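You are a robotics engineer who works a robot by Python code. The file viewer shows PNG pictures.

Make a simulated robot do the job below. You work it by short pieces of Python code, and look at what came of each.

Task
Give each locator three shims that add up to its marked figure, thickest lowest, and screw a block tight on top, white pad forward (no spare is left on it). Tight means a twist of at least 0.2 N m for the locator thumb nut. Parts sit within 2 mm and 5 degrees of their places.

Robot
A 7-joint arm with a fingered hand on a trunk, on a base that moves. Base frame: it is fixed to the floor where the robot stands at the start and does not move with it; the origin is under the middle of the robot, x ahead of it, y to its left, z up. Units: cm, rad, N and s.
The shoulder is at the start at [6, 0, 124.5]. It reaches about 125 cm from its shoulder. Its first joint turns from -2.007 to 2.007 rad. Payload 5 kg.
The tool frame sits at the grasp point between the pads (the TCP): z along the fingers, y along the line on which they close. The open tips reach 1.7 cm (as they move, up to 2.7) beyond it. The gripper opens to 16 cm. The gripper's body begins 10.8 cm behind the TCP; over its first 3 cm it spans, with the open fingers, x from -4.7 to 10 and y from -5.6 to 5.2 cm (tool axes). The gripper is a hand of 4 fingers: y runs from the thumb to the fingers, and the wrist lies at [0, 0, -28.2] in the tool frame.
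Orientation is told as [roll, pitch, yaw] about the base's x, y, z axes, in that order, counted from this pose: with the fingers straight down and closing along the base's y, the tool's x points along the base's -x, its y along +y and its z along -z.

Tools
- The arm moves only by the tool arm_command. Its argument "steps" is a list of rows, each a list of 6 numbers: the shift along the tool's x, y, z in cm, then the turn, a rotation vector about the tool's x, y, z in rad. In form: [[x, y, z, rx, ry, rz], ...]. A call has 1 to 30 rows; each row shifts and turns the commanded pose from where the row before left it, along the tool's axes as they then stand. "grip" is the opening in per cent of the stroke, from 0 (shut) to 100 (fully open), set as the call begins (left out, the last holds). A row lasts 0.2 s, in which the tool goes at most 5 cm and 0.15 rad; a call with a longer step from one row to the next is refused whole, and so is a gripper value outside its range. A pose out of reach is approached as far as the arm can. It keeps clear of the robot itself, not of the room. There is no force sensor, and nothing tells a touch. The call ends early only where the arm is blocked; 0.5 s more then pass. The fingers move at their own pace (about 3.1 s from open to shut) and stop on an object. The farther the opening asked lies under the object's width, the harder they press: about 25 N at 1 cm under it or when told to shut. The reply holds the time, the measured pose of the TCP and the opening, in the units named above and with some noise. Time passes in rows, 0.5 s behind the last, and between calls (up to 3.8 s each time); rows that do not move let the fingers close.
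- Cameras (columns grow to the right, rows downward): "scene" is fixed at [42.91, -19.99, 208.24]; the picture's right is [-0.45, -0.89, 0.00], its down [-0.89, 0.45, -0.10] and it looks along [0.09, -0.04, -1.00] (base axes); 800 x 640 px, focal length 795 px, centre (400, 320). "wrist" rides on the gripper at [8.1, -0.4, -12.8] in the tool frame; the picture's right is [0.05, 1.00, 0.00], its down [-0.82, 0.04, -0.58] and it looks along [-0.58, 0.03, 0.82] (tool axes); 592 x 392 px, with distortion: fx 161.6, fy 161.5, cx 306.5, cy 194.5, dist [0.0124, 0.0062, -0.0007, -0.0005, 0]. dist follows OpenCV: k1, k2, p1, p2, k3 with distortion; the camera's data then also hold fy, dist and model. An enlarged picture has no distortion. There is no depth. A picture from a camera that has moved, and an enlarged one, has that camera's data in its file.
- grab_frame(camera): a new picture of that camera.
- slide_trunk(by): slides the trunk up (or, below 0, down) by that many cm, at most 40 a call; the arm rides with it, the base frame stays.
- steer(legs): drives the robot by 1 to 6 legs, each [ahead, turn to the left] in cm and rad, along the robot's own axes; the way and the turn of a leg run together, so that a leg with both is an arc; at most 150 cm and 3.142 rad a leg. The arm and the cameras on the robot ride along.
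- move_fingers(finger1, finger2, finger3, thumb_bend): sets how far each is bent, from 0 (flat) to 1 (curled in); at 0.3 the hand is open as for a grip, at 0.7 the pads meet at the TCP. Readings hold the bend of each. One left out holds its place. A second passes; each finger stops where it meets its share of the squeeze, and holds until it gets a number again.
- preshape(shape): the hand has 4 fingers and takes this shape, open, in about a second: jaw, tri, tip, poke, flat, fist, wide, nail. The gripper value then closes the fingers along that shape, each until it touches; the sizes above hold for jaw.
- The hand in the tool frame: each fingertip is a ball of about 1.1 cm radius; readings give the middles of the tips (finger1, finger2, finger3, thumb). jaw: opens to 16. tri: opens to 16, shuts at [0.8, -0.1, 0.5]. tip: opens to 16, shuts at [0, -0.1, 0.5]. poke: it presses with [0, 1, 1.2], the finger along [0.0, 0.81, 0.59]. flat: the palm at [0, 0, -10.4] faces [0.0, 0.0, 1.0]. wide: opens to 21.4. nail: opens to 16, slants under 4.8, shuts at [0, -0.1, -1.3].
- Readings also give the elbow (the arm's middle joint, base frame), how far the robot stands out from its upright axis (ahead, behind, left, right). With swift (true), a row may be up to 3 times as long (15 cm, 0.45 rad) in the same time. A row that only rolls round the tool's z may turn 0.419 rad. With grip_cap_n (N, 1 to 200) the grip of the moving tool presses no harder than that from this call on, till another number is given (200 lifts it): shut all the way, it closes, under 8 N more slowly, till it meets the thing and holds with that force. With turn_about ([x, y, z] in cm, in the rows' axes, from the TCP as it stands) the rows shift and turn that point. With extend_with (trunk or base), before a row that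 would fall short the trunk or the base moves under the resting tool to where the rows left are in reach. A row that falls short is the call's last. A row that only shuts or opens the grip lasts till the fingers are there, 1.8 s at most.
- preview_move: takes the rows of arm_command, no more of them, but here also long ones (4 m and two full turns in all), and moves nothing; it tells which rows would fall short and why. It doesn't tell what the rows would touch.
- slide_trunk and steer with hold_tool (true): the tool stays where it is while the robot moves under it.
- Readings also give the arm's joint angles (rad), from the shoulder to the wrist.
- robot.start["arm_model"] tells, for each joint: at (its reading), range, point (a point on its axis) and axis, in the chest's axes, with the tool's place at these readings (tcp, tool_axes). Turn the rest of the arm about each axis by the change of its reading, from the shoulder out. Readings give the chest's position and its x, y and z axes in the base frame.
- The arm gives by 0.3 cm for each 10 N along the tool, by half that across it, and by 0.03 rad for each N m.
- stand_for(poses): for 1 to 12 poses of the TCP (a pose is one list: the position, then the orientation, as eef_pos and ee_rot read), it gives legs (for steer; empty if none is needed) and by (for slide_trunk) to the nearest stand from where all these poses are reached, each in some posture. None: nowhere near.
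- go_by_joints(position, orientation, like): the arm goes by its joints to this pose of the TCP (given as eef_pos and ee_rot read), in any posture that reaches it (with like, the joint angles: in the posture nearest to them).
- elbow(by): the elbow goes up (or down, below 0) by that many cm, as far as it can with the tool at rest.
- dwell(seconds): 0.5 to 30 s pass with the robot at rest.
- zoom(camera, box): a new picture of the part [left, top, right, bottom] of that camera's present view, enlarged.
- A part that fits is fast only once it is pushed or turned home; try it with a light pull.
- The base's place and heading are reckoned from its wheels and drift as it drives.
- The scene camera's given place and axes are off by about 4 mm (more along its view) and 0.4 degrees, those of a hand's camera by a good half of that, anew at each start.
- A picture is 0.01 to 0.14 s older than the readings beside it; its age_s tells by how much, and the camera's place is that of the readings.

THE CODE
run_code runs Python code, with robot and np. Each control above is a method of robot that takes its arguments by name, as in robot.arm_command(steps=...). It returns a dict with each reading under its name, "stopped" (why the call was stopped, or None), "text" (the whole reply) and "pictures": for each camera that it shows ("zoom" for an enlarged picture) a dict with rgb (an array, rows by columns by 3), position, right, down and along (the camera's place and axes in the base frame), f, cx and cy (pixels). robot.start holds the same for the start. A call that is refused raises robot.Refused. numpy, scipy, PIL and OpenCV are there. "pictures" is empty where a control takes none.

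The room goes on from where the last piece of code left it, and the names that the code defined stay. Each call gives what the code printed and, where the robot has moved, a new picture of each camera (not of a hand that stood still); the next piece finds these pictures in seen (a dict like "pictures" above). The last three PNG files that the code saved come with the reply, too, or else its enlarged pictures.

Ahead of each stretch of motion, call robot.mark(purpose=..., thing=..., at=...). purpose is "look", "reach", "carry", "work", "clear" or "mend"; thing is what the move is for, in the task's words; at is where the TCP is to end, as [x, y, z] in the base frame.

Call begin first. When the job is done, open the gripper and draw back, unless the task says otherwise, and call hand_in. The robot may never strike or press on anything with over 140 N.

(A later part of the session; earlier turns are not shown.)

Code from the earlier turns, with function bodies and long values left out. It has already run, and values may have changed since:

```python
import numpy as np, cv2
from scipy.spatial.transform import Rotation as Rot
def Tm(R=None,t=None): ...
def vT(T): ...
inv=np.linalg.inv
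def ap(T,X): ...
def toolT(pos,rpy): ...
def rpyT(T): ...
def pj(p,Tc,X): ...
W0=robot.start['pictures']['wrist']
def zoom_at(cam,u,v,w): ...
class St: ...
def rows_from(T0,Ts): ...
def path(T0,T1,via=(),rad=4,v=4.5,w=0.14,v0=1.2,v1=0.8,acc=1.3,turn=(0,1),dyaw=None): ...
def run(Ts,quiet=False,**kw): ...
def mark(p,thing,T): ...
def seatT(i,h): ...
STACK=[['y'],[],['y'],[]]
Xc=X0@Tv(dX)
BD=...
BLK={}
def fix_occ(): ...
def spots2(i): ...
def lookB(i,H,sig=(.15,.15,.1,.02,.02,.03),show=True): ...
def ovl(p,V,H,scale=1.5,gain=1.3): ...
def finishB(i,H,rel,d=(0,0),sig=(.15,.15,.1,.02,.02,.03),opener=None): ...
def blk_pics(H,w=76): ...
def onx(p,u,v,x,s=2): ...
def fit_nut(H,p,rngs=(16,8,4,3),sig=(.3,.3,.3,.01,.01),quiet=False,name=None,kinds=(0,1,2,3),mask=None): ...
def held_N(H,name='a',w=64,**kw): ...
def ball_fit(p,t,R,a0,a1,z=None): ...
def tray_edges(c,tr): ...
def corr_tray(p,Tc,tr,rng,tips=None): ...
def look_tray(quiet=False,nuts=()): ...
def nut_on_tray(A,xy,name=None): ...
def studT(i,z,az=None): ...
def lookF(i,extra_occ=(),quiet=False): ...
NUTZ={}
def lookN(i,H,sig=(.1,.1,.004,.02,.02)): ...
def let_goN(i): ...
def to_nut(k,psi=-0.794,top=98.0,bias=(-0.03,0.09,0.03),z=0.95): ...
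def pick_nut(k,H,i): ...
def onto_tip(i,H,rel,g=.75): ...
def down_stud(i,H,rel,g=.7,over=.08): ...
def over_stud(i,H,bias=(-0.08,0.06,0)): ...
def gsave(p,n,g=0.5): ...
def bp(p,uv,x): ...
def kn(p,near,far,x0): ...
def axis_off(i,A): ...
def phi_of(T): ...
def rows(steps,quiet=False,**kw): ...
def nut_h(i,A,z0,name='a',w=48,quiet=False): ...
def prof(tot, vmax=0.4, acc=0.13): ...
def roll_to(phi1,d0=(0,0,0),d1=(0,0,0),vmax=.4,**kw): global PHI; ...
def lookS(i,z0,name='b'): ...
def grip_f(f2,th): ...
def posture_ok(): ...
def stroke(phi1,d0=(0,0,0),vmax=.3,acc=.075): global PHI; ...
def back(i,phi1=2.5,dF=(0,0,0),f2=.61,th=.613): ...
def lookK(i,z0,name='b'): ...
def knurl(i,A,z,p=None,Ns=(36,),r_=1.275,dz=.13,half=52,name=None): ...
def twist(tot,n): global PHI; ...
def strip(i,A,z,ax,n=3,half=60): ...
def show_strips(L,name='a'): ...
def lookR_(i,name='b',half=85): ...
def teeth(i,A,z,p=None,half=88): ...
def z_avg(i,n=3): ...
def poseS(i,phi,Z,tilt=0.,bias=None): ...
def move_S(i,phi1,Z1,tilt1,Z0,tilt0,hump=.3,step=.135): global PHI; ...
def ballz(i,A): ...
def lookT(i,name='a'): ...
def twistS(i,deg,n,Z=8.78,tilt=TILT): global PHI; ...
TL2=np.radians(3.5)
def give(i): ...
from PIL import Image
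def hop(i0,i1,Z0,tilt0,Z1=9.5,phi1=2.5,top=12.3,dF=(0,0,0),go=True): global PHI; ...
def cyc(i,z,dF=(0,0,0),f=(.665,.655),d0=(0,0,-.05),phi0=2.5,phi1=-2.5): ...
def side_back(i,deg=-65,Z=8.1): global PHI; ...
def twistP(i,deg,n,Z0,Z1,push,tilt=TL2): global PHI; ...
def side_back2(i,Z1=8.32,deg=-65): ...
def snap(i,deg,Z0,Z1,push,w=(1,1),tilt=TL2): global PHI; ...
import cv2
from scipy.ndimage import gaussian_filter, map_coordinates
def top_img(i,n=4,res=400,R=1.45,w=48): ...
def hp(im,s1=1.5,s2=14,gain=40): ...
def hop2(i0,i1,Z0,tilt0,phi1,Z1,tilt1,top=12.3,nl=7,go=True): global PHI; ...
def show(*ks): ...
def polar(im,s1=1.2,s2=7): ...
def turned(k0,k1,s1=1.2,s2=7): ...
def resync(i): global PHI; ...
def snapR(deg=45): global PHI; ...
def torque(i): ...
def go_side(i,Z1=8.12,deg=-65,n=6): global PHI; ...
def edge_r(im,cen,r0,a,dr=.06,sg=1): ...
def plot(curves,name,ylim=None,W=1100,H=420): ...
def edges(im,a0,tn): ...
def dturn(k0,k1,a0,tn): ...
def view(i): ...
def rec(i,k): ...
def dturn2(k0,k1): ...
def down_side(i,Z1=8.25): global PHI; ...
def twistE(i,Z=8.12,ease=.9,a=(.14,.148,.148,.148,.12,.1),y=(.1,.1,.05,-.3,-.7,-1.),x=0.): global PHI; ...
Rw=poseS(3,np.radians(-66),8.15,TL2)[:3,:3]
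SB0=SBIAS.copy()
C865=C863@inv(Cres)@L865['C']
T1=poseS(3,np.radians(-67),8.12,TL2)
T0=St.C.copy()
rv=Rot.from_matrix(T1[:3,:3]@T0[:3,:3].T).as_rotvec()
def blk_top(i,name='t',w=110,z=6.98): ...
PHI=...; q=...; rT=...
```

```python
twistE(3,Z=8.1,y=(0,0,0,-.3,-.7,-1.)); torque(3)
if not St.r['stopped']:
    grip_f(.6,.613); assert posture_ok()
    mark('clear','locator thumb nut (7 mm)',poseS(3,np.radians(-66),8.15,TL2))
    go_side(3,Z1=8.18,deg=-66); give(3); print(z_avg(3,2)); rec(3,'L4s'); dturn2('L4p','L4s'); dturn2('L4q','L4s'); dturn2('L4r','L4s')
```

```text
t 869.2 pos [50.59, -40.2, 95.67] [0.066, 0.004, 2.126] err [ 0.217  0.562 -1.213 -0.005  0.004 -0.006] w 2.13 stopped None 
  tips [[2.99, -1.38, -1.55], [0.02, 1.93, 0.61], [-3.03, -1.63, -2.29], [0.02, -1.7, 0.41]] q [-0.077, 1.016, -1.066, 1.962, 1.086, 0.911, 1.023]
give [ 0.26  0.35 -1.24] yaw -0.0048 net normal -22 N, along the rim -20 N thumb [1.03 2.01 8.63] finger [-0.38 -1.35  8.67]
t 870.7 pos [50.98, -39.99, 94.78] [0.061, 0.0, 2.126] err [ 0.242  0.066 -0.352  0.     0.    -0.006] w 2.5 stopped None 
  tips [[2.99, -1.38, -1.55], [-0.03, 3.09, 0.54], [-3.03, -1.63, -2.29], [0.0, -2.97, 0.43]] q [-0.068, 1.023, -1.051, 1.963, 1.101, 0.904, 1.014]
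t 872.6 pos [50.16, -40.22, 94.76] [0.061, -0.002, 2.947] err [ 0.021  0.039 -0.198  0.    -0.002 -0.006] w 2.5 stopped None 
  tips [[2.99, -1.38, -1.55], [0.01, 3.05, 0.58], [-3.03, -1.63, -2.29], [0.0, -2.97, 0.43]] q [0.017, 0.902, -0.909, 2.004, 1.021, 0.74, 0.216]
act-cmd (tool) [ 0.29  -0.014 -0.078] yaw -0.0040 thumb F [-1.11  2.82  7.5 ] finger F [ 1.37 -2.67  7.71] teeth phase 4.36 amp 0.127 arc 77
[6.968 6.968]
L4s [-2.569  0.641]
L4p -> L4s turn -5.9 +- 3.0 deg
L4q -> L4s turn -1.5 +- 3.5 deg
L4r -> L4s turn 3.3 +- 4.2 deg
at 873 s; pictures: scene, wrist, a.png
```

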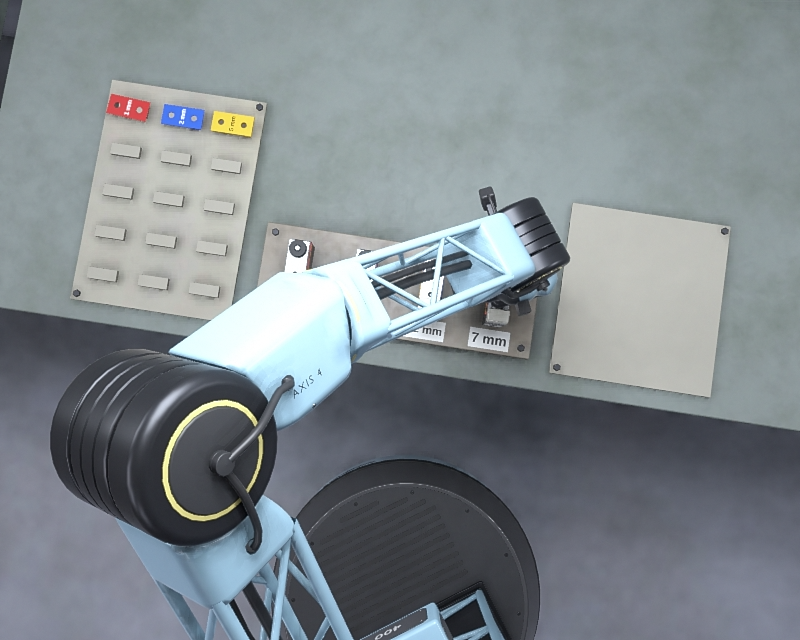

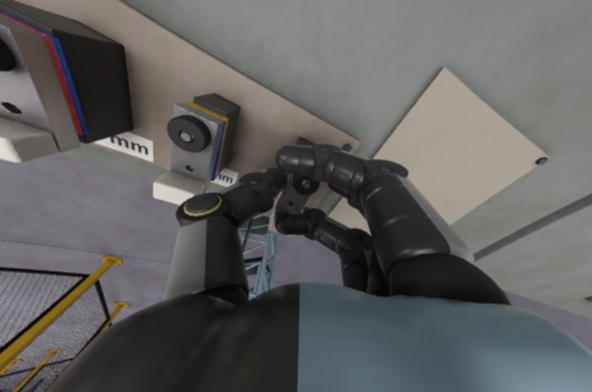

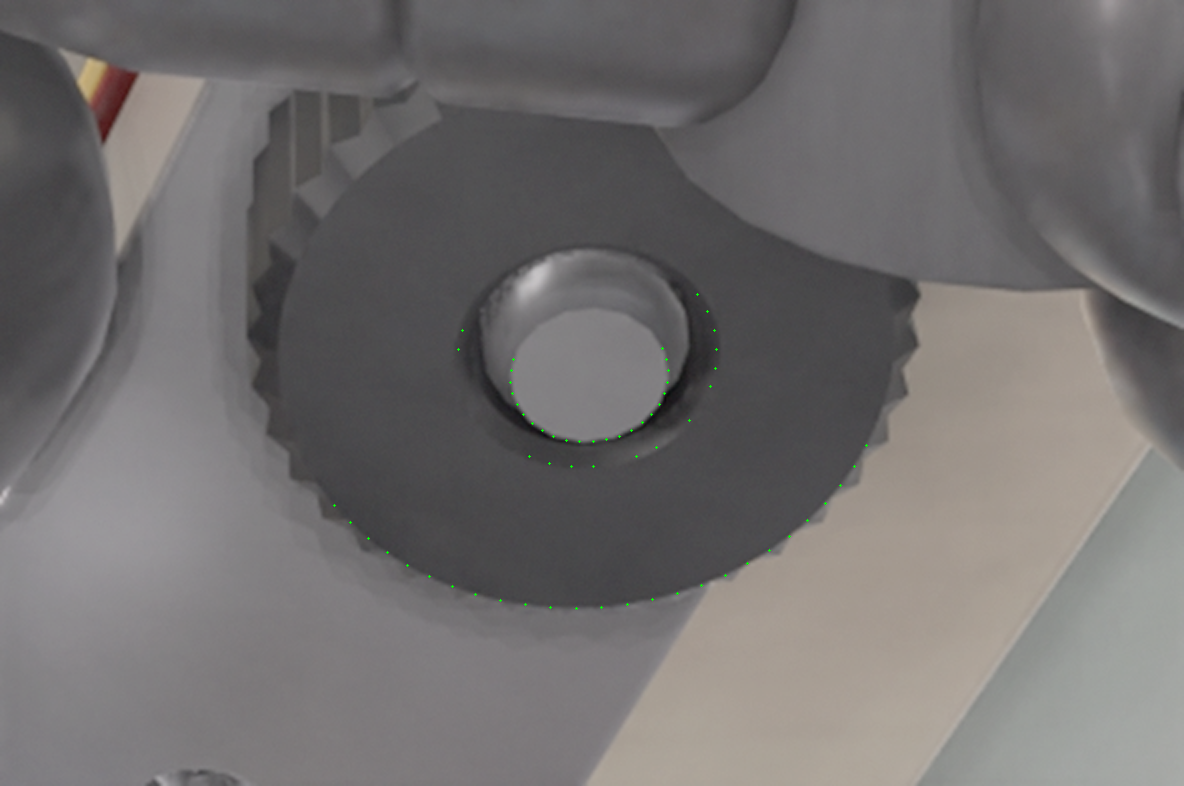

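```python
mark('work','locator thumb nut (7 mm): tighten',poseS(3,np.radians(-112),8.25,TL2))
grip_f(.72,.688); e,q=give(3); rT=np.hypot(*q[1][:2]); print(posture_ok(),rT,np.hypot(*q[0][:2]),St.r['bend'])
```

```text
t 873.9 pos [50.29, -40.19, 95.11] [0.058, 0.001, 2.941] err [ 0.142  0.005 -0.551  0.003  0.001  0.   ] w 2.25 stopped None 
  tips [[2.99, -1.38, -1.55], [0.02, 2.07, 0.65], [-3.03, -1.63, -2.29], [0.02, -1.85, 0.54]] q [0.016, 0.897, -0.913, 2.004, 1.019, 0.744, 0.222]
act-cmd (tool) [ 0.32  -0.048 -0.398] yaw 0.0020 thumb F [-0.61  1.87  7.77] finger F [ 0.98 -1.72  7.9 ] teeth phase 0.72 amp 0.094 arc 39
True 1.9643016406208769 1.9753225754639203 [0.83, 0.65, 0.86, 0.68]
at 874 s; pictures: scene, wrist, a.png
```

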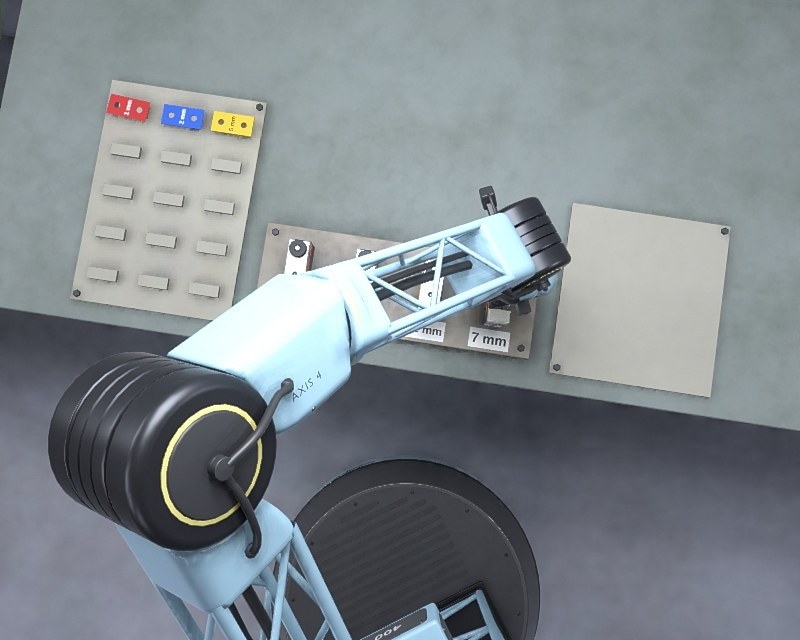

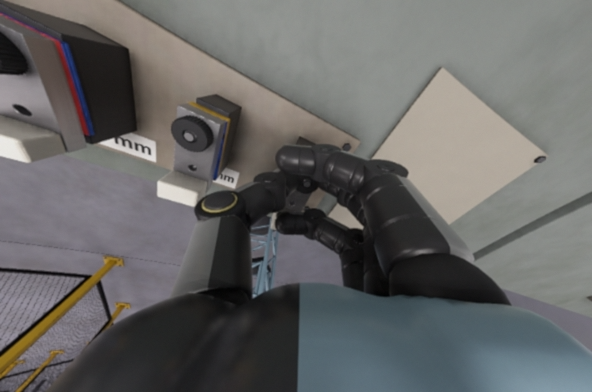

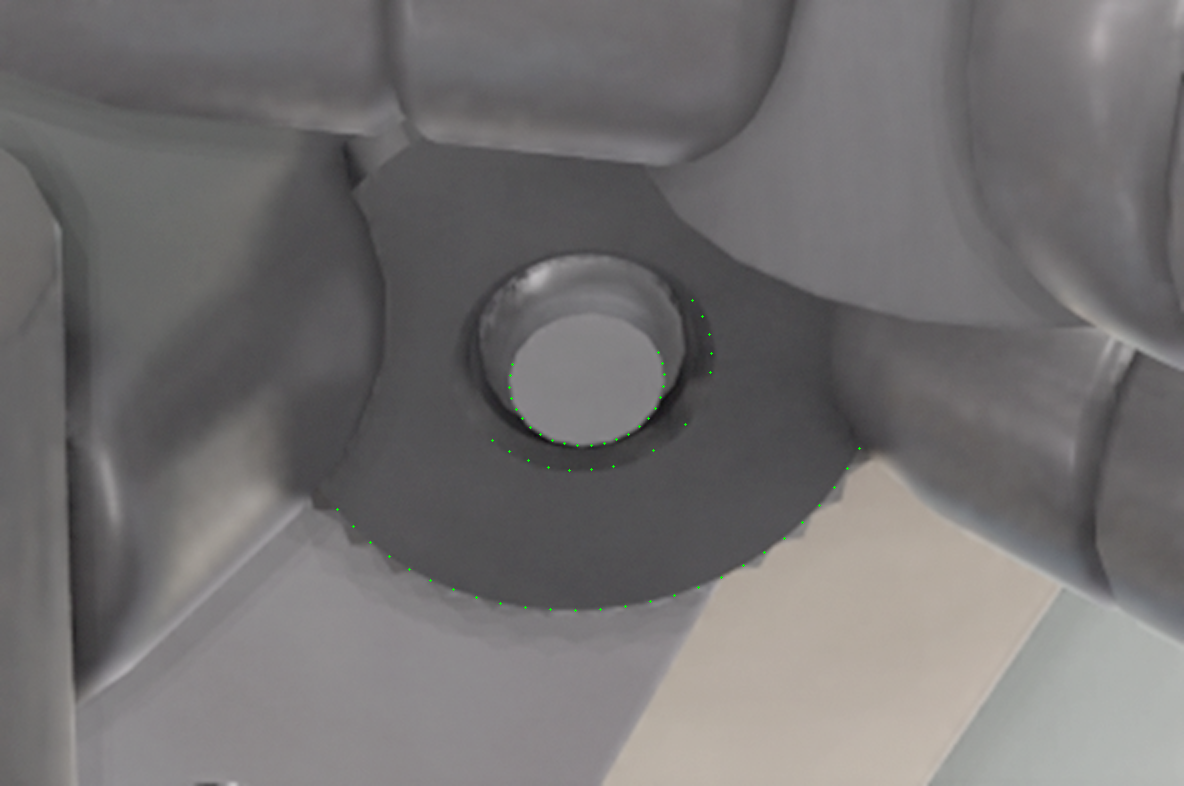

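```python
twistE(3,Z=8.1,y=(0,0,0,0,0,0),a=(.12,.148,.148,.148,.12,.06)); torque(3)
if not St.r['stopped']:
    grip_f(.6,.613); assert posture_ok()
    mark('clear','locator thumb nut (7 mm)',poseS(3,np.radians(-66),8.15,TL2))
    give(3)
```

```text
t 875.7 pos [50.19, -40.35, 95.24] [0.056, 0.0, 2.199] err [ 0.136  0.069 -0.758  0.005  0.    -0.002] w 2.24 stopped None 
  tips [[2.99, -1.38, -1.55], [-0.01, 1.56, 0.28], [-3.03, -1.63, -2.29], [-0.03, -2.21, 0.47]] q [-0.059, 1.004, -1.051, 1.974, 1.093, 0.897, 0.929]
give [ 0.16 -0.08 -0.77] yaw -0.0007 net normal 5 N, along the rim -11 N thumb [0.74 2.15 8.12] finger [-0.44 -1.41  8.52]
t 877.1 pos [50.26, -40.37, 94.66] [0.056, -0.002, 2.2] err [ 0.193 -0.011 -0.181  0.005 -0.002 -0.003] w 2.53 stopped None 
  tips [[2.99, -1.38, -1.55], [-0.01, 3.07, 0.55], [-3.03, -1.63, -2.29], [0.03, -3.17, 0.45]] q [-0.052, 1.012, -1.042, 1.972, 1.1, 0.892, 0.923]
act-cmd (tool) [ 0.195 -0.158 -0.084] yaw -0.0026 thumb F [1.14 3.07 7.39] finger F [-0.88 -2.83  7.65] teeth phase 1.68 amp 0.098 arc 111
at 877 s; pictures: scene, wrist, a.png
```

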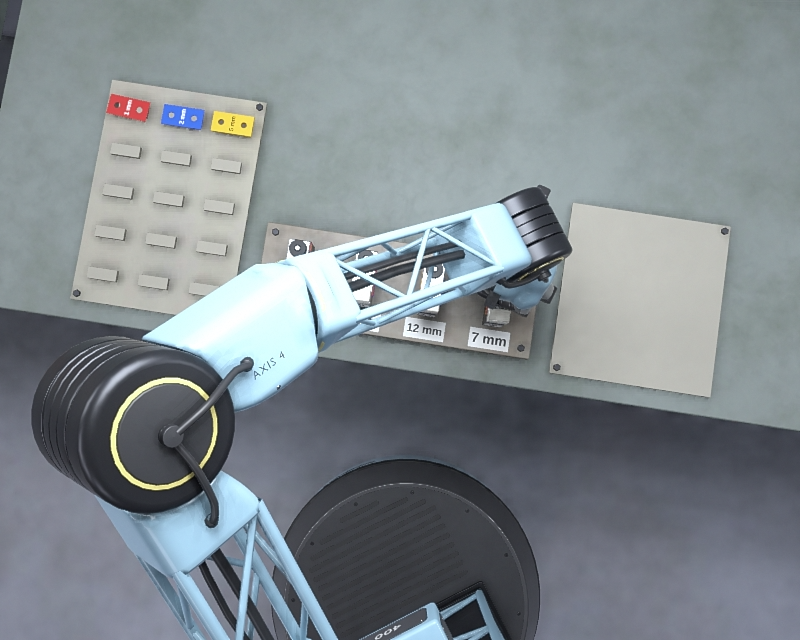

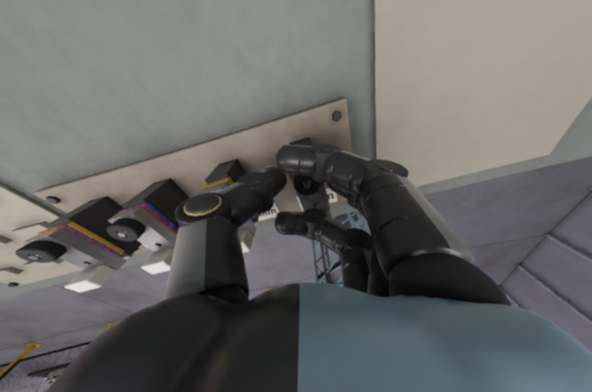

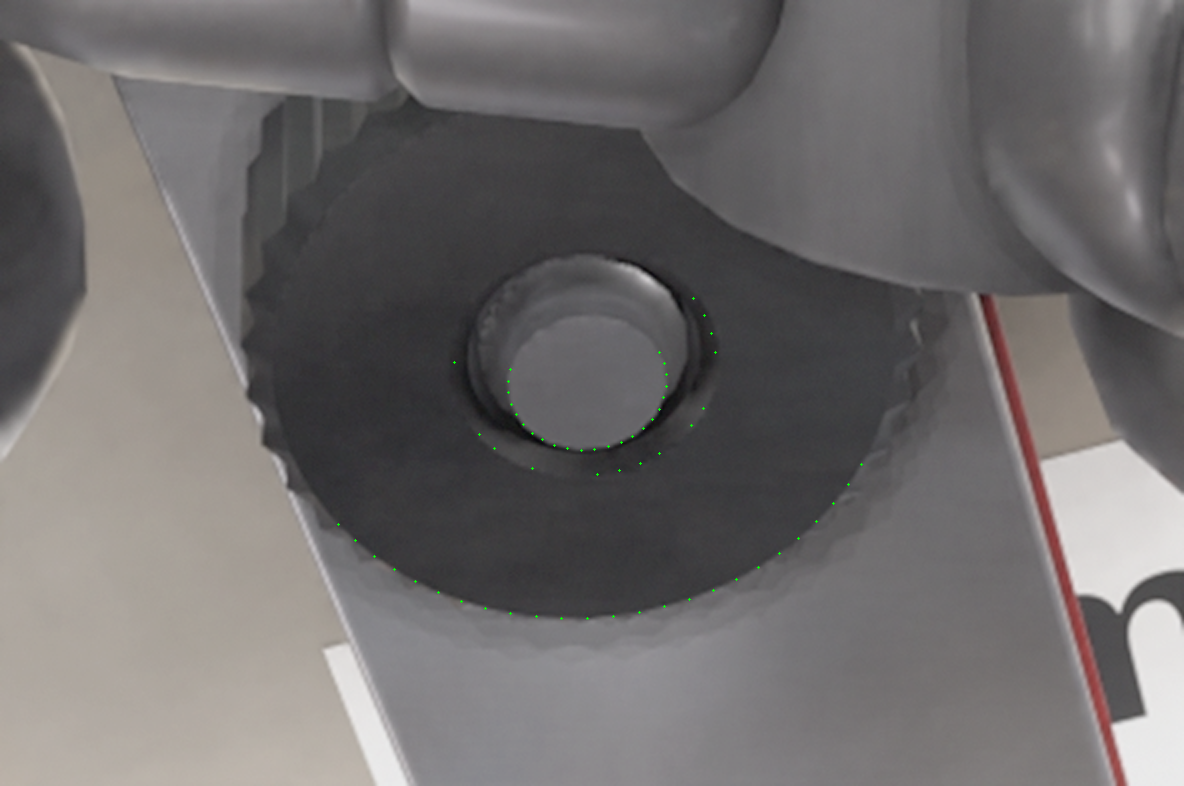

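```python
NUTZ[3]=6.98
St.C[:3,3]+=Rw@np.array([.09,.04,.09]); SBIAS=SB0.copy()
mark('reach','locator thumb nut (5 mm): final tightening',poseS(1,np.radians(-65),8.2,TL2))
hop2(3,1,8.1,TL2,np.radians(-65),8.2,TL2,nl=9); assert not St.r['stopped']
e,q=give(1); print(z_avg(1,2)); rec(1,'L2s'); dturn2('L2r','L2s')
```

```text
[[-1.9  -1.9  -1.88 -1.83 -1.76 -1.67 -1.57 -1.46 -1.36 -1.27 -1.2  -1.15 -1.13 -1.13 -1.13 -1.13]
 [ 0.    0.    0.    0.03  0.13  0.26  0.42  0.58  0.74  0.87  0.97  1.    1.    1.    1.    1.  ]
 [ 8.61  9.79 11.13 12.1  12.3  12.3  12.3  12.3  12.3  12.3  12.28 11.75 10.72  9.55  8.6   8.2 ]]
t 880.8 pos [61.86, -23.95, 94.82] [0.061, -0.004, 2.956] err [-0.024  0.061 -0.237  0.    -0.004  0.003] w 2.53 stopped None 
  tips [[2.99, -1.38, -1.55], [-0.01, 3.07, 0.55], [-3.03, -1.63, -2.29], [0.03, -3.17, 0.45]] q [-0.316, 0.923, -0.922, 1.965, 0.991, 0.778, 0.574]
act-cmd (tool) [ 0.099 -0.051 -0.193] yaw 0.0011 thumb F [-1.27  3.03  7.6 ] finger F [ 1.32 -2.64  7.88] teeth phase 1.93 amp 0.232 arc 73
[6.977 6.978]
L2s [-2.549  0.635]
L2r -> L2s turn 0.1 +- 2.9 deg
at 881 s; pictures: scene, wrist, a.png
```

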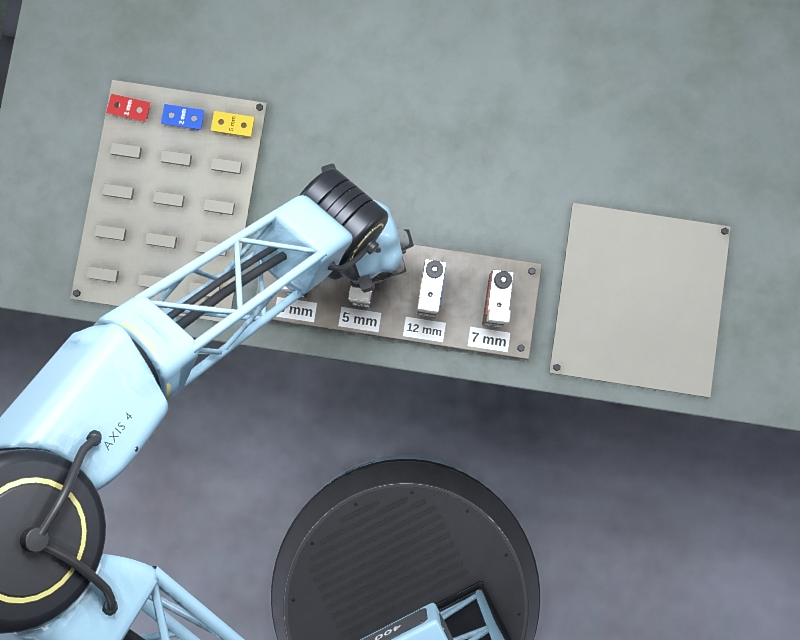

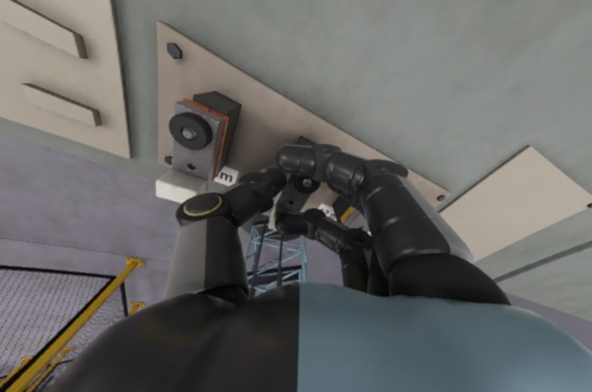

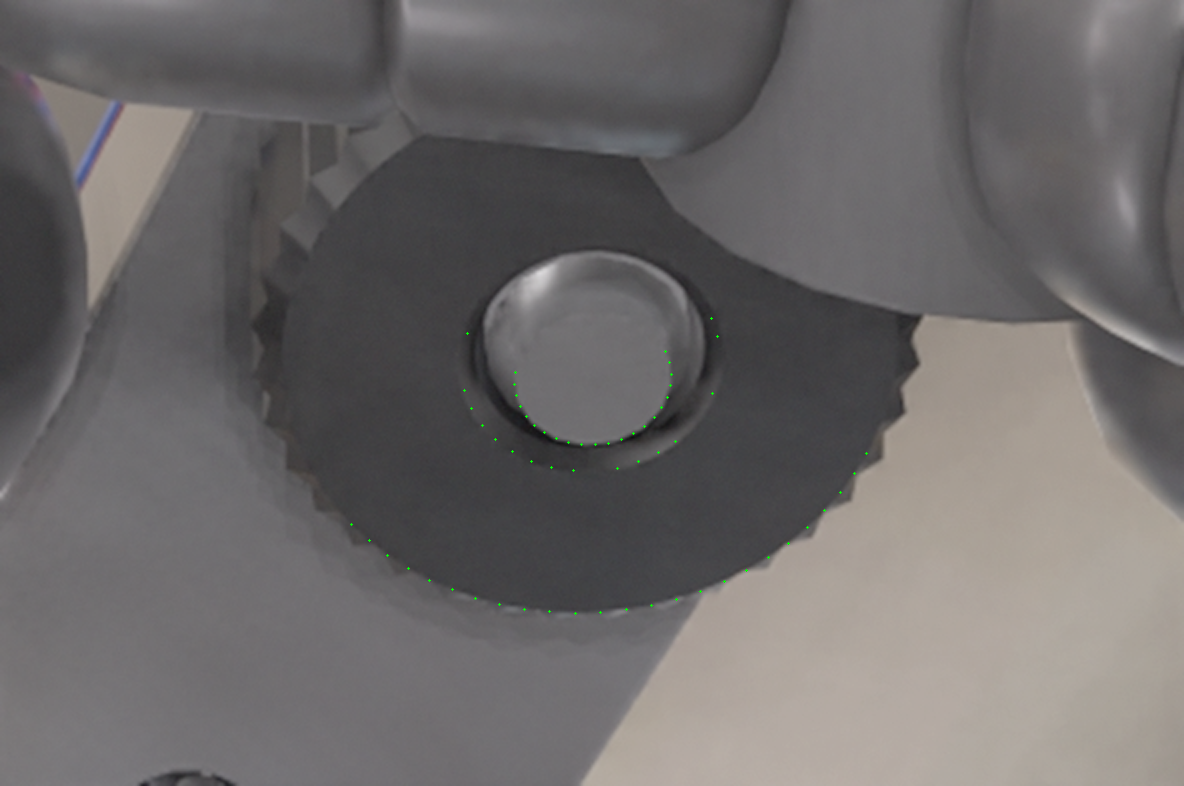

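```python
mark('work','locator thumb nut (5 mm): tighten',poseS(1,np.radians(-111),8.2,TL2))
grip_f(.72,.71); e,q=give(1); rT=np.hypot(*q[1][:2]); print(posture_ok(),rT,np.hypot(*q[0][:2])); Zc=8.1
if posture_ok() and rT>2.3:
    run([poseS(1,PHI-.03,8.42,TL2)]); PHI-=.03; Zc=8.38; assert not St.r['stopped']
    grip_f(.73,.73); e,q=give(1); rT=np.hypot(*q[1][:2]); print(posture_ok(),rT,np.hypot(*q[0][:2]))
```

```text
t 882.0 pos [62.11, -23.43, 94.75] [0.056, -0.004, 2.96] err [ 0.128 -0.499 -0.201  0.005 -0.004 -0.001] w 2.15 stopped None 
  tips [[2.99, -1.38, -1.55], [-0.07, 2.74, 0.77], [-3.03, -1.63, -2.29], [0.03, -1.5, 0.41]] q [-0.323, 0.922, -0.923, 1.965, 0.991, 0.782, 0.579]
act-cmd (tool) [ 0.139 -0.569 -0.375] yaw -0.0004 thumb F [-0.76  2.02  7.9 ] finger F [ 0.95 -1.88  7.78] teeth phase 2.03 amp 0.160 arc 47
True 2.1596720017099154 2.101125328306469
at 882 s; pictures: scene, wrist, a.png
```

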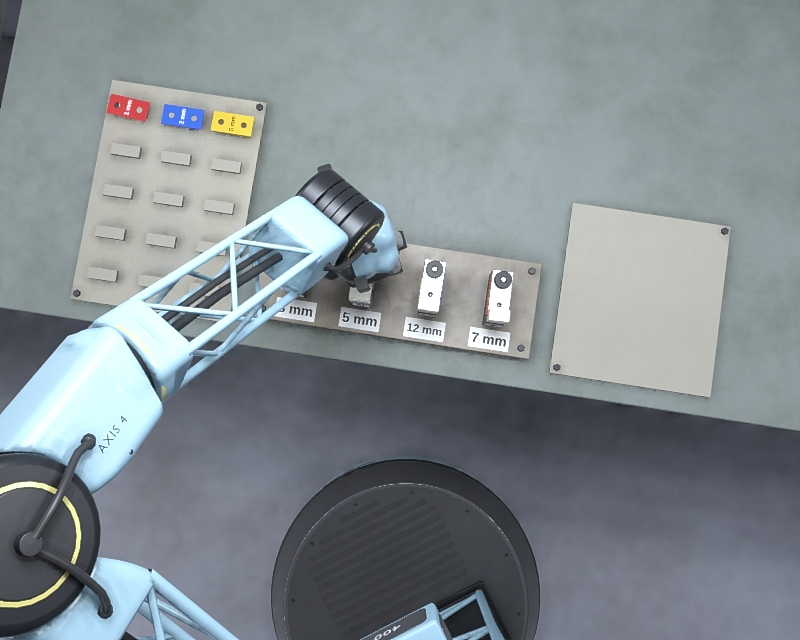

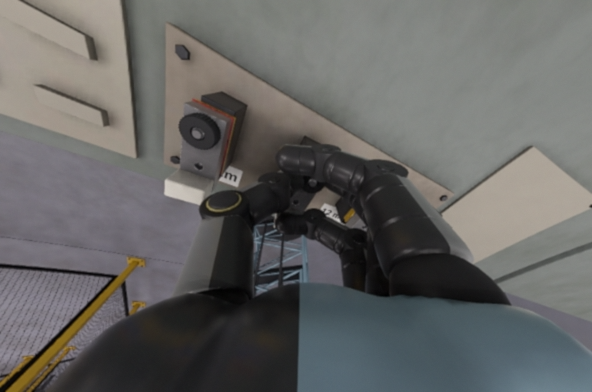

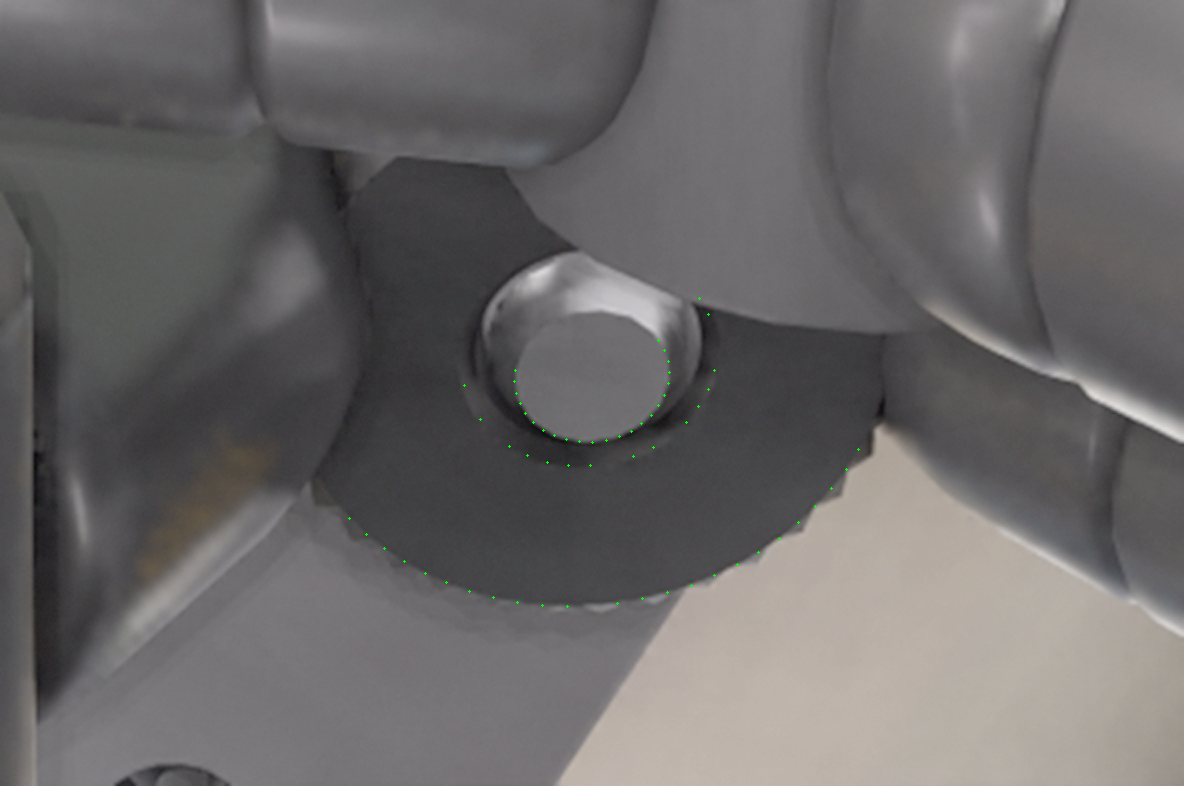

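```python
run([poseS(1,PHI-.03,8.42,TL2)]); PHI-=.03; assert not St.r['stopped']
grip_f(.73,.725); e,q=give(1); rT=np.hypot(*q[1][:2]); print(posture_ok(),rT,np.hypot(*q[0][:2]))
```

```text
t 882.7 pos [62.12, -23.38, 94.77] [0.061, -0.004, 2.936] err [ 0.111 -0.567 -0.005  0.    -0.004 -0.007] w 2.12 stopped None 
  tips [[2.99, -1.38, -1.55], [-0.07, 2.74, 0.77], [-3.03, -1.63, -2.29], [-0.06, -1.38, 0.35]] q [-0.328, 0.923, -0.93, 1.965, 0.991, 0.785, 0.604]
t 883.7 pos [62.12, -23.4, 94.77] [0.059, -0.006, 2.934] err [ 0.115 -0.548 -0.004  0.002 -0.006 -0.005] w 2.12 stopped None 
  tips [[2.99, -1.38, -1.55], [-0.07, 2.74, 0.77], [-3.03, -1.63, -2.29], [-0.06, -1.38, 0.35]] q [-0.328, 0.923, -0.929, 1.965, 0.993, 0.785, 0.604]
act-cmd (tool) [ 0.125 -0.63  -0.17 ] yaw -0.0068 thumb F [-0.78  1.93  7.97] finger F [ 0.87 -1.86  7.79] teeth phase 1.89 amp 0.164 arc 44
True 2.0832967302391494 2.0558944040656675
at 884 s; pictures: scene, wrist, a.png
```

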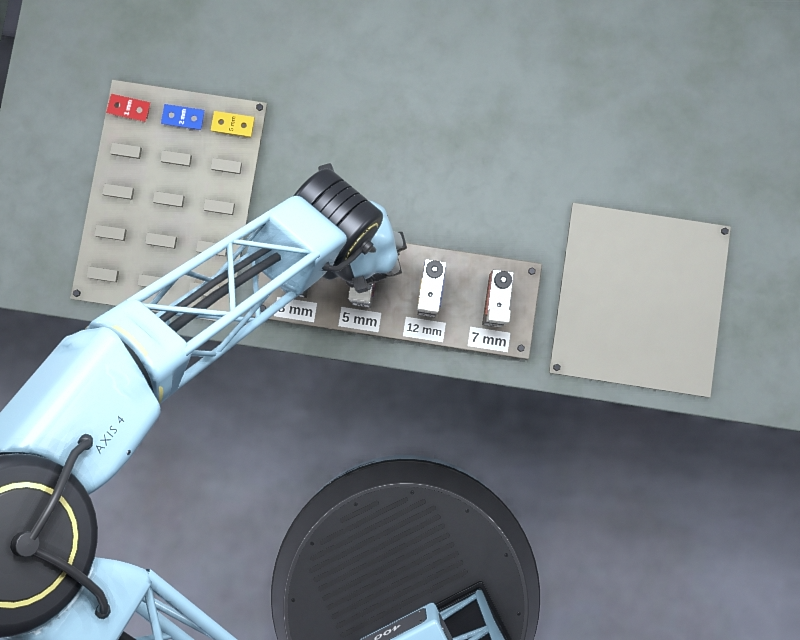

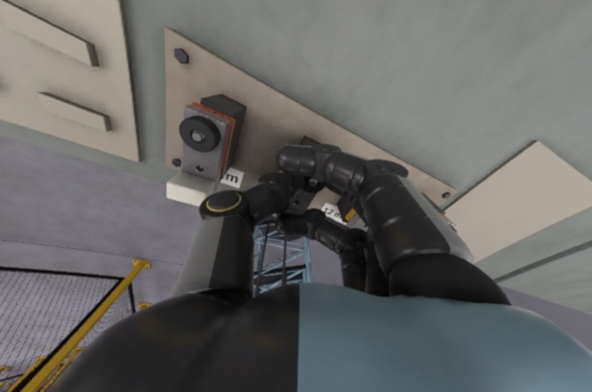

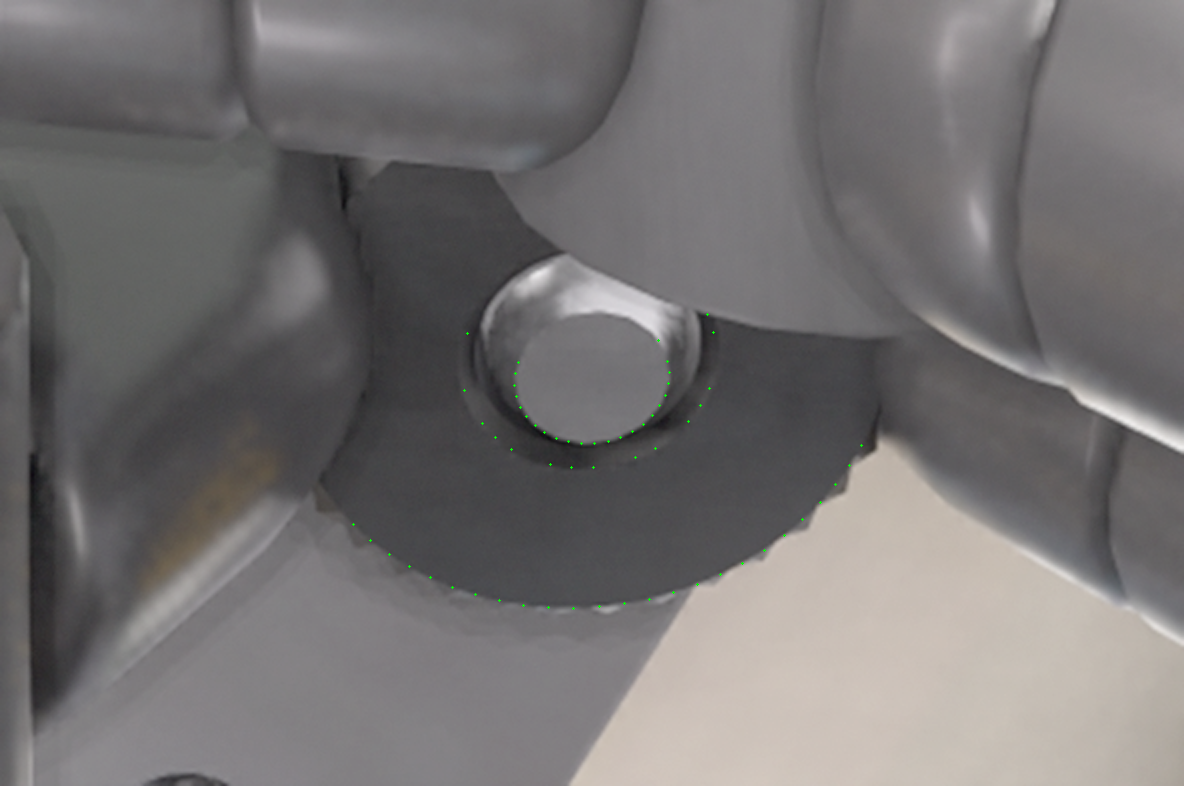

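```python
twistE(1,Z=8.33,y=(.05,.1,.05,-.3,-.7,-1.)); torque(1)
if not St.r['stopped']:
    grip_f(.6,.613); assert posture_ok()
    mark('clear','locator thumb nut (5 mm)',poseS(1,np.radians(-65),8.2,TL2))
    go_side(1,Z1=8.2); give(1); print(z_avg(1,2)); rec(1,'L2t'); dturn2('L2s','L2t'); dturn2('L2r','L2t')
```

```text
t 885.4 pos [62.73, -23.2, 94.91] [0.058, 0.0, 2.136] err [-0.186 -0.209 -0.269  0.003  0.001 -0.011] w 2.05 stopped None 
  tips [[2.99, -1.38, -1.55], [0.02, 3.22, 0.91], [-3.03, -1.63, -2.29], [-0.02, -0.96, 0.2]] q [-0.389, 1.04, -1.058, 1.918, 1.086, 0.951, 1.363]
give [-0.13 -0.27 -0.24] yaw -0.0091 net normal 18 N, along the rim 8 N thumb [0.68 2.11 8.1 ] finger [-0.88 -1.81  7.62]
t 886.7 pos [62.52, -23.39, 95.07] [0.057, 0.001, 2.129] err [-0.135  0.079 -0.411  0.004  0.001 -0.004] w 2.47 stopped None 
  tips [[2.99, -1.38, -1.55], [0.04, 3.14, 0.69], [-3.03, -1.63, -2.29], [-0.03, -2.99, 0.41]] q [-0.386, 1.038, -1.058, 1.92, 1.087, 0.949, 1.361]
t 888.9 pos [61.83, -23.92, 95.07] [0.057, -0.002, 2.965] err [-0.059  0.053 -0.488  0.004 -0.002 -0.006] w 2.55 stopped None 
  tips [[2.99, -1.38, -1.55], [0.02, 3.04, 0.68], [-3.03, -1.63, -2.29], [0.01, -3.08, 0.36]] q [-0.314, 0.918, -0.922, 1.967, 0.993, 0.778, 0.564]
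act-cmd (tool) [ 0.076 -0.057 -0.331] yaw -0.0063 thumb F [-1.3   2.94  7.84] finger F [ 1.33 -2.59  7.87] teeth phase 1.53 amp 0.223 arc 66
[6.975 6.975]
L2t [-2.543  0.622]
L2s -> L2t turn -2.4 +- 2.7 deg
L2r -> L2t turn -2.3 +- 2.9 deg
at 889 s; pictures: scene, wrist, a.png
```

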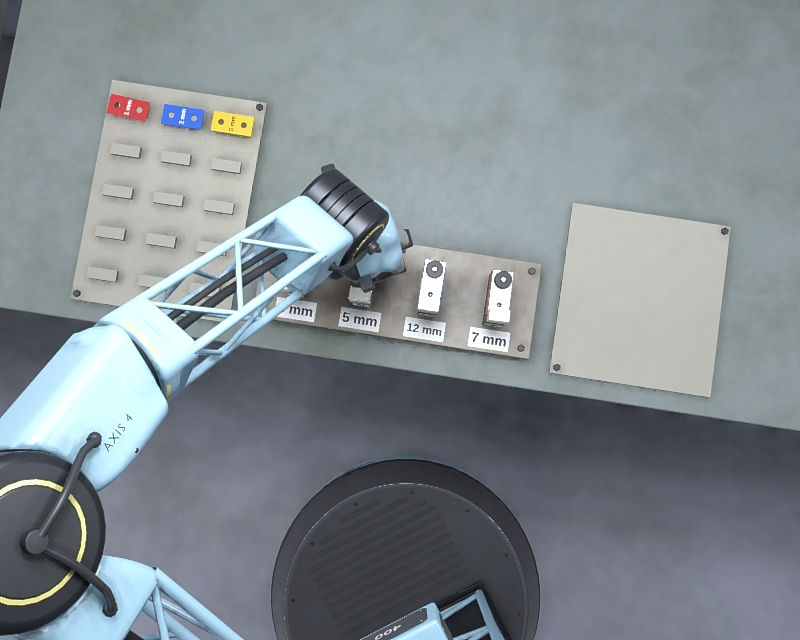

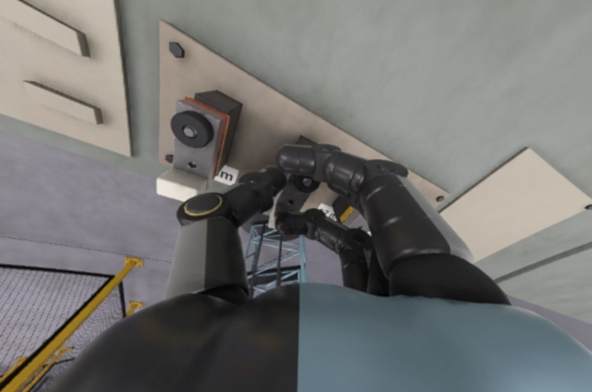

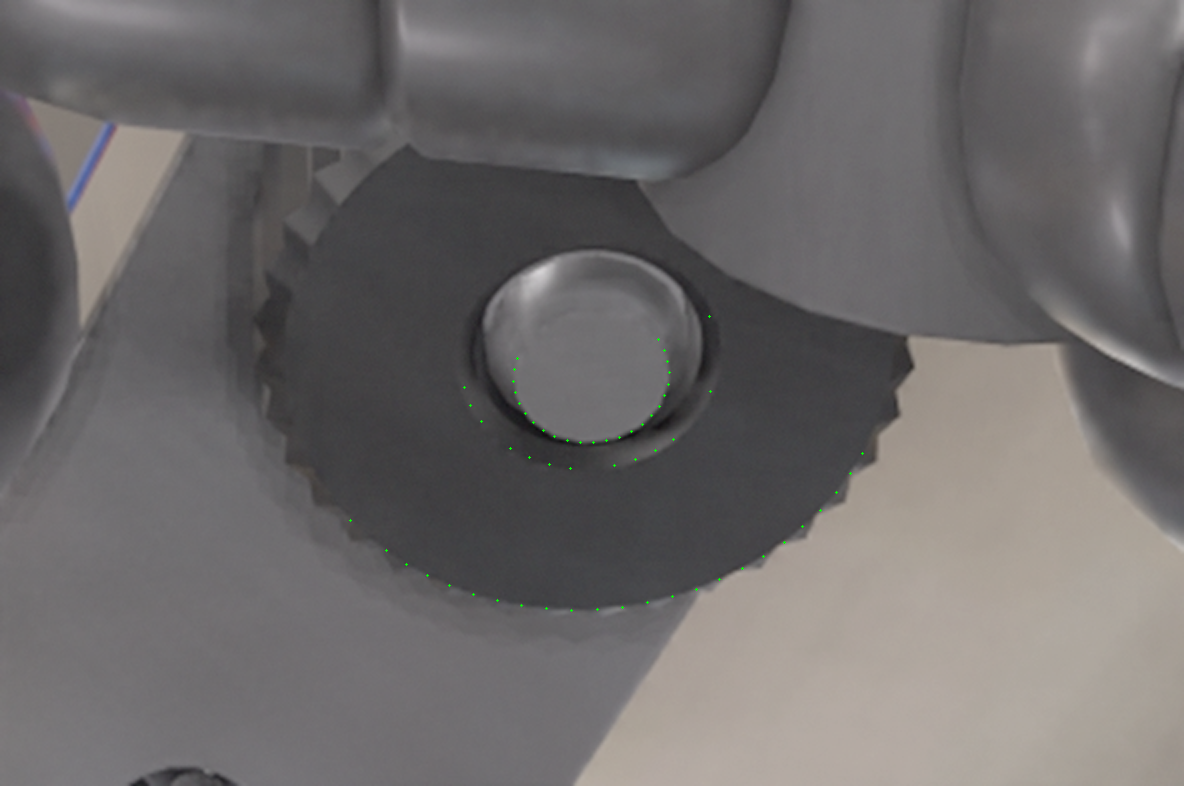

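```python
T1=Tm(t=[0,0,9])@St.C
mark('clear','locator thumb nut (5 mm): lift clear',T1)
run([Tm(t=[0,0,h])@St.C for h in (.6,1.9,3.8,5.8,7.6,9)]); assert not St.r['stopped']
V=lookF(1,quiet=True); A=V['A']; ims=[]
for i in range(4):
    c=pj(W0,Xc,ap(inv(A)@studT(i,0),(-2.2,0,5.5)))[0]; print(i,c.round(0))
    p=zoom_at('wrist',c[0],c[1],120); ims.append((255*(p['rgb']/255.)**.6).astype('uint8'))
Image.fromarray(np.vstack([np.hstack(ims[:2]),np.hstack(ims[2:])])).save('a.png')
```

```text
t 890.6 pos [61.92, -24.09, 103.94] [0.057, -0.002, 2.964] err [ 0.061  0.195 -0.349  0.004 -0.002 -0.005] w 2.55 stopped None 
  tips [[2.99, -1.38, -1.55], [0.02, 3.04, 0.68], [-3.03, -1.63, -2.29], [0.01, -3.08, 0.36]] q [-0.401, 0.822, -1.063, 1.955, 0.867, 0.901, 0.646]
0 [232. 125.]
1 [296. 156.]
2 [346. 180.]
3 [387. 199.]
at 891 s; pictures: scene, wrist, a.png
```

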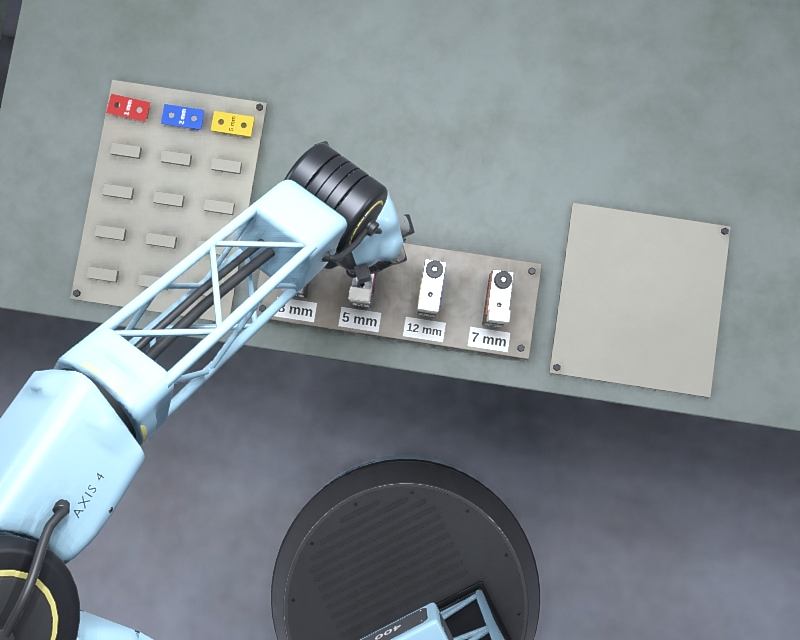

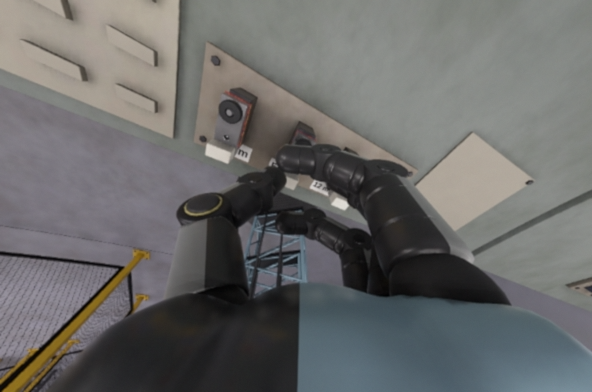

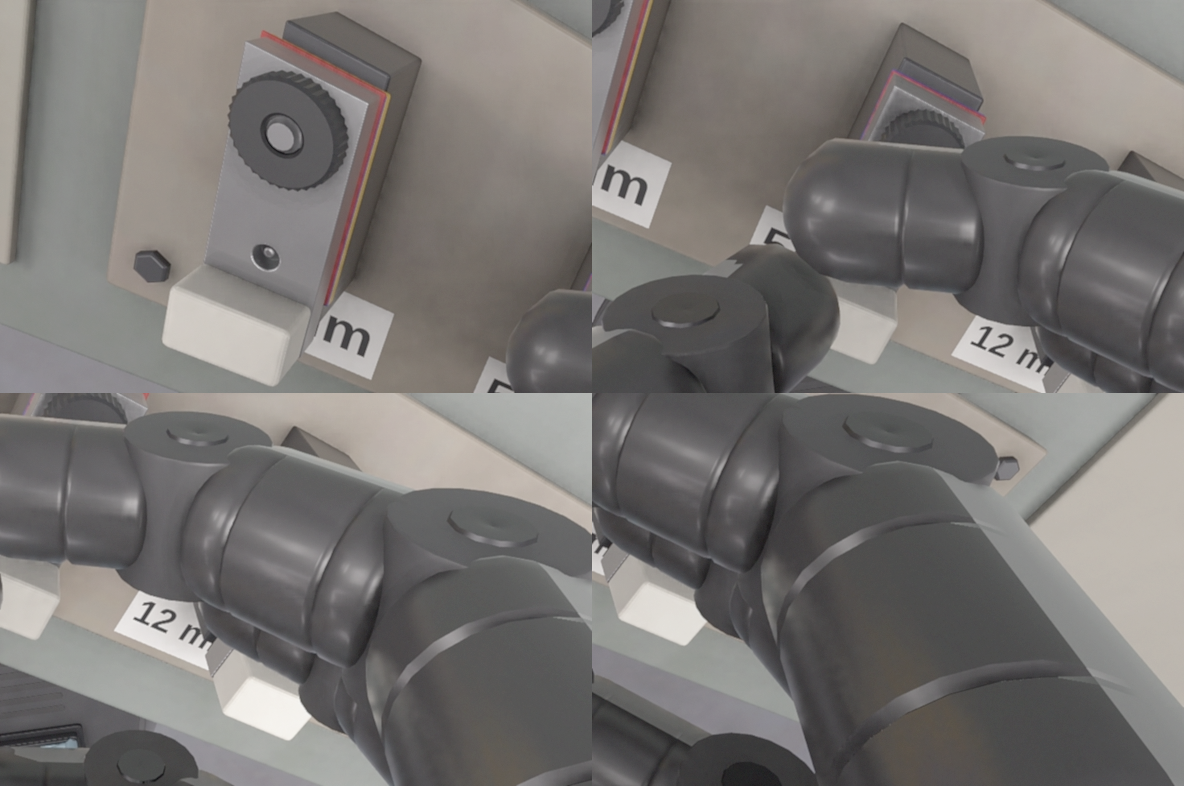

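```python
rp=rpyT(St.C); T1=toolT([56,3,114],[0,0,rp[2]])
Ts=path(St.C,T1,via=[[St.C[0,3]-1,St.C[1,3]+3,111]],rad=6)
print(len(Ts),robot.preview_move(steps=rows_from(St.C,Ts))['text'][:200])
mark('clear','draw back from the locators',T1)
run(Ts,grip=100); print(St.r['width'],St.r['shape'],St.r['stopped'])
```

```text
10 every row is in reach
fingertips at the last pose, as now bent (base frame): [[59.1, 3.8, 116.0], [55.3, 0.0, 113.8], [53.2, 5.2, 116.7], [56.4, 6.0, 114.0]]
t 893.0 pos [55.89, 3.01, 114.44] [-0.001, 0.0, 2.966] err [-0.11   0.01  -0.44   0.001 -0.    -0.007] w 15.93 stopped None 
  tips [[2.99, 12.34, -1.3], [-0.03, 9.13, 0.66], [-2.94, 12.52, -1.53], [0.01, -9.22, 0.36]] q [-1.145, 0.6, -1.37, 2.154, 0.723, 0.99, 1.112]
15.93 nail None
at 893 s; pictures: scene, wrist
```

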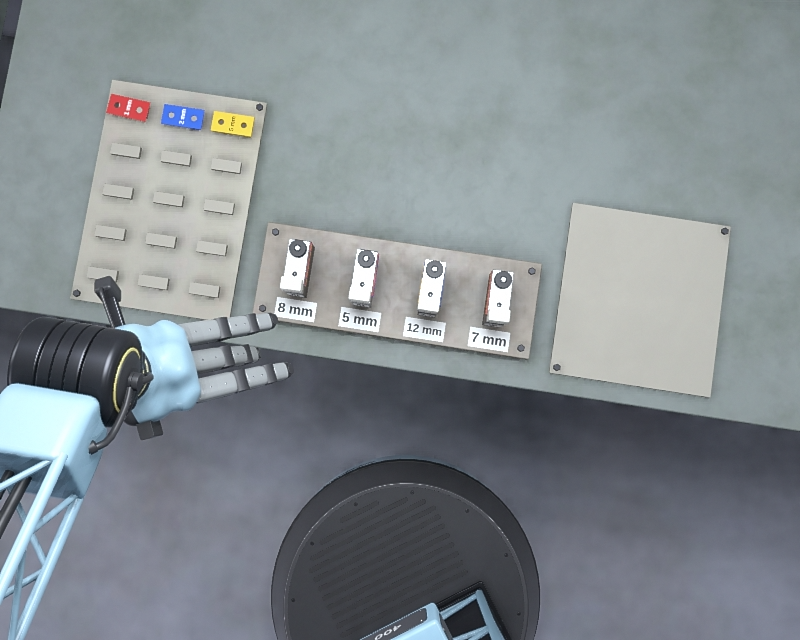

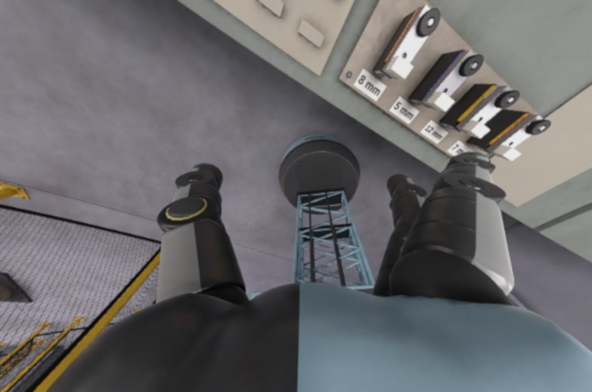

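```python
print(STACK)
ims=[]
for (u,v) in [(405,42),(448,78),(482,108),(518,132)]:
    p=zoom_at('wrist',u,v,105); ims.append((255*(p['rgb']/255.)**.7).astype('uint8'))
Image.fromarray(np.vstack([np.hstack(ims[:2]),np.hstack(ims[2:])])).resize((1600,1060),Image.BICUBIC).save('a.png')
ims=[zoom_at('scene',u,v,150)['rgb'] for u,v in [(330,280),(465,298)]]
Image.fromarray(np.hstack(ims)).save('b.png')
gsave(zoom_at('scene',185,125,190),'t',.9)
```

```text
[['y', 'b', 'r'], ['b', 'b', 'r'], ['y', 'y', 'b'], ['y', 'r', 'r']]
at 893 s; pictures: a.png, b.png, t.png
```

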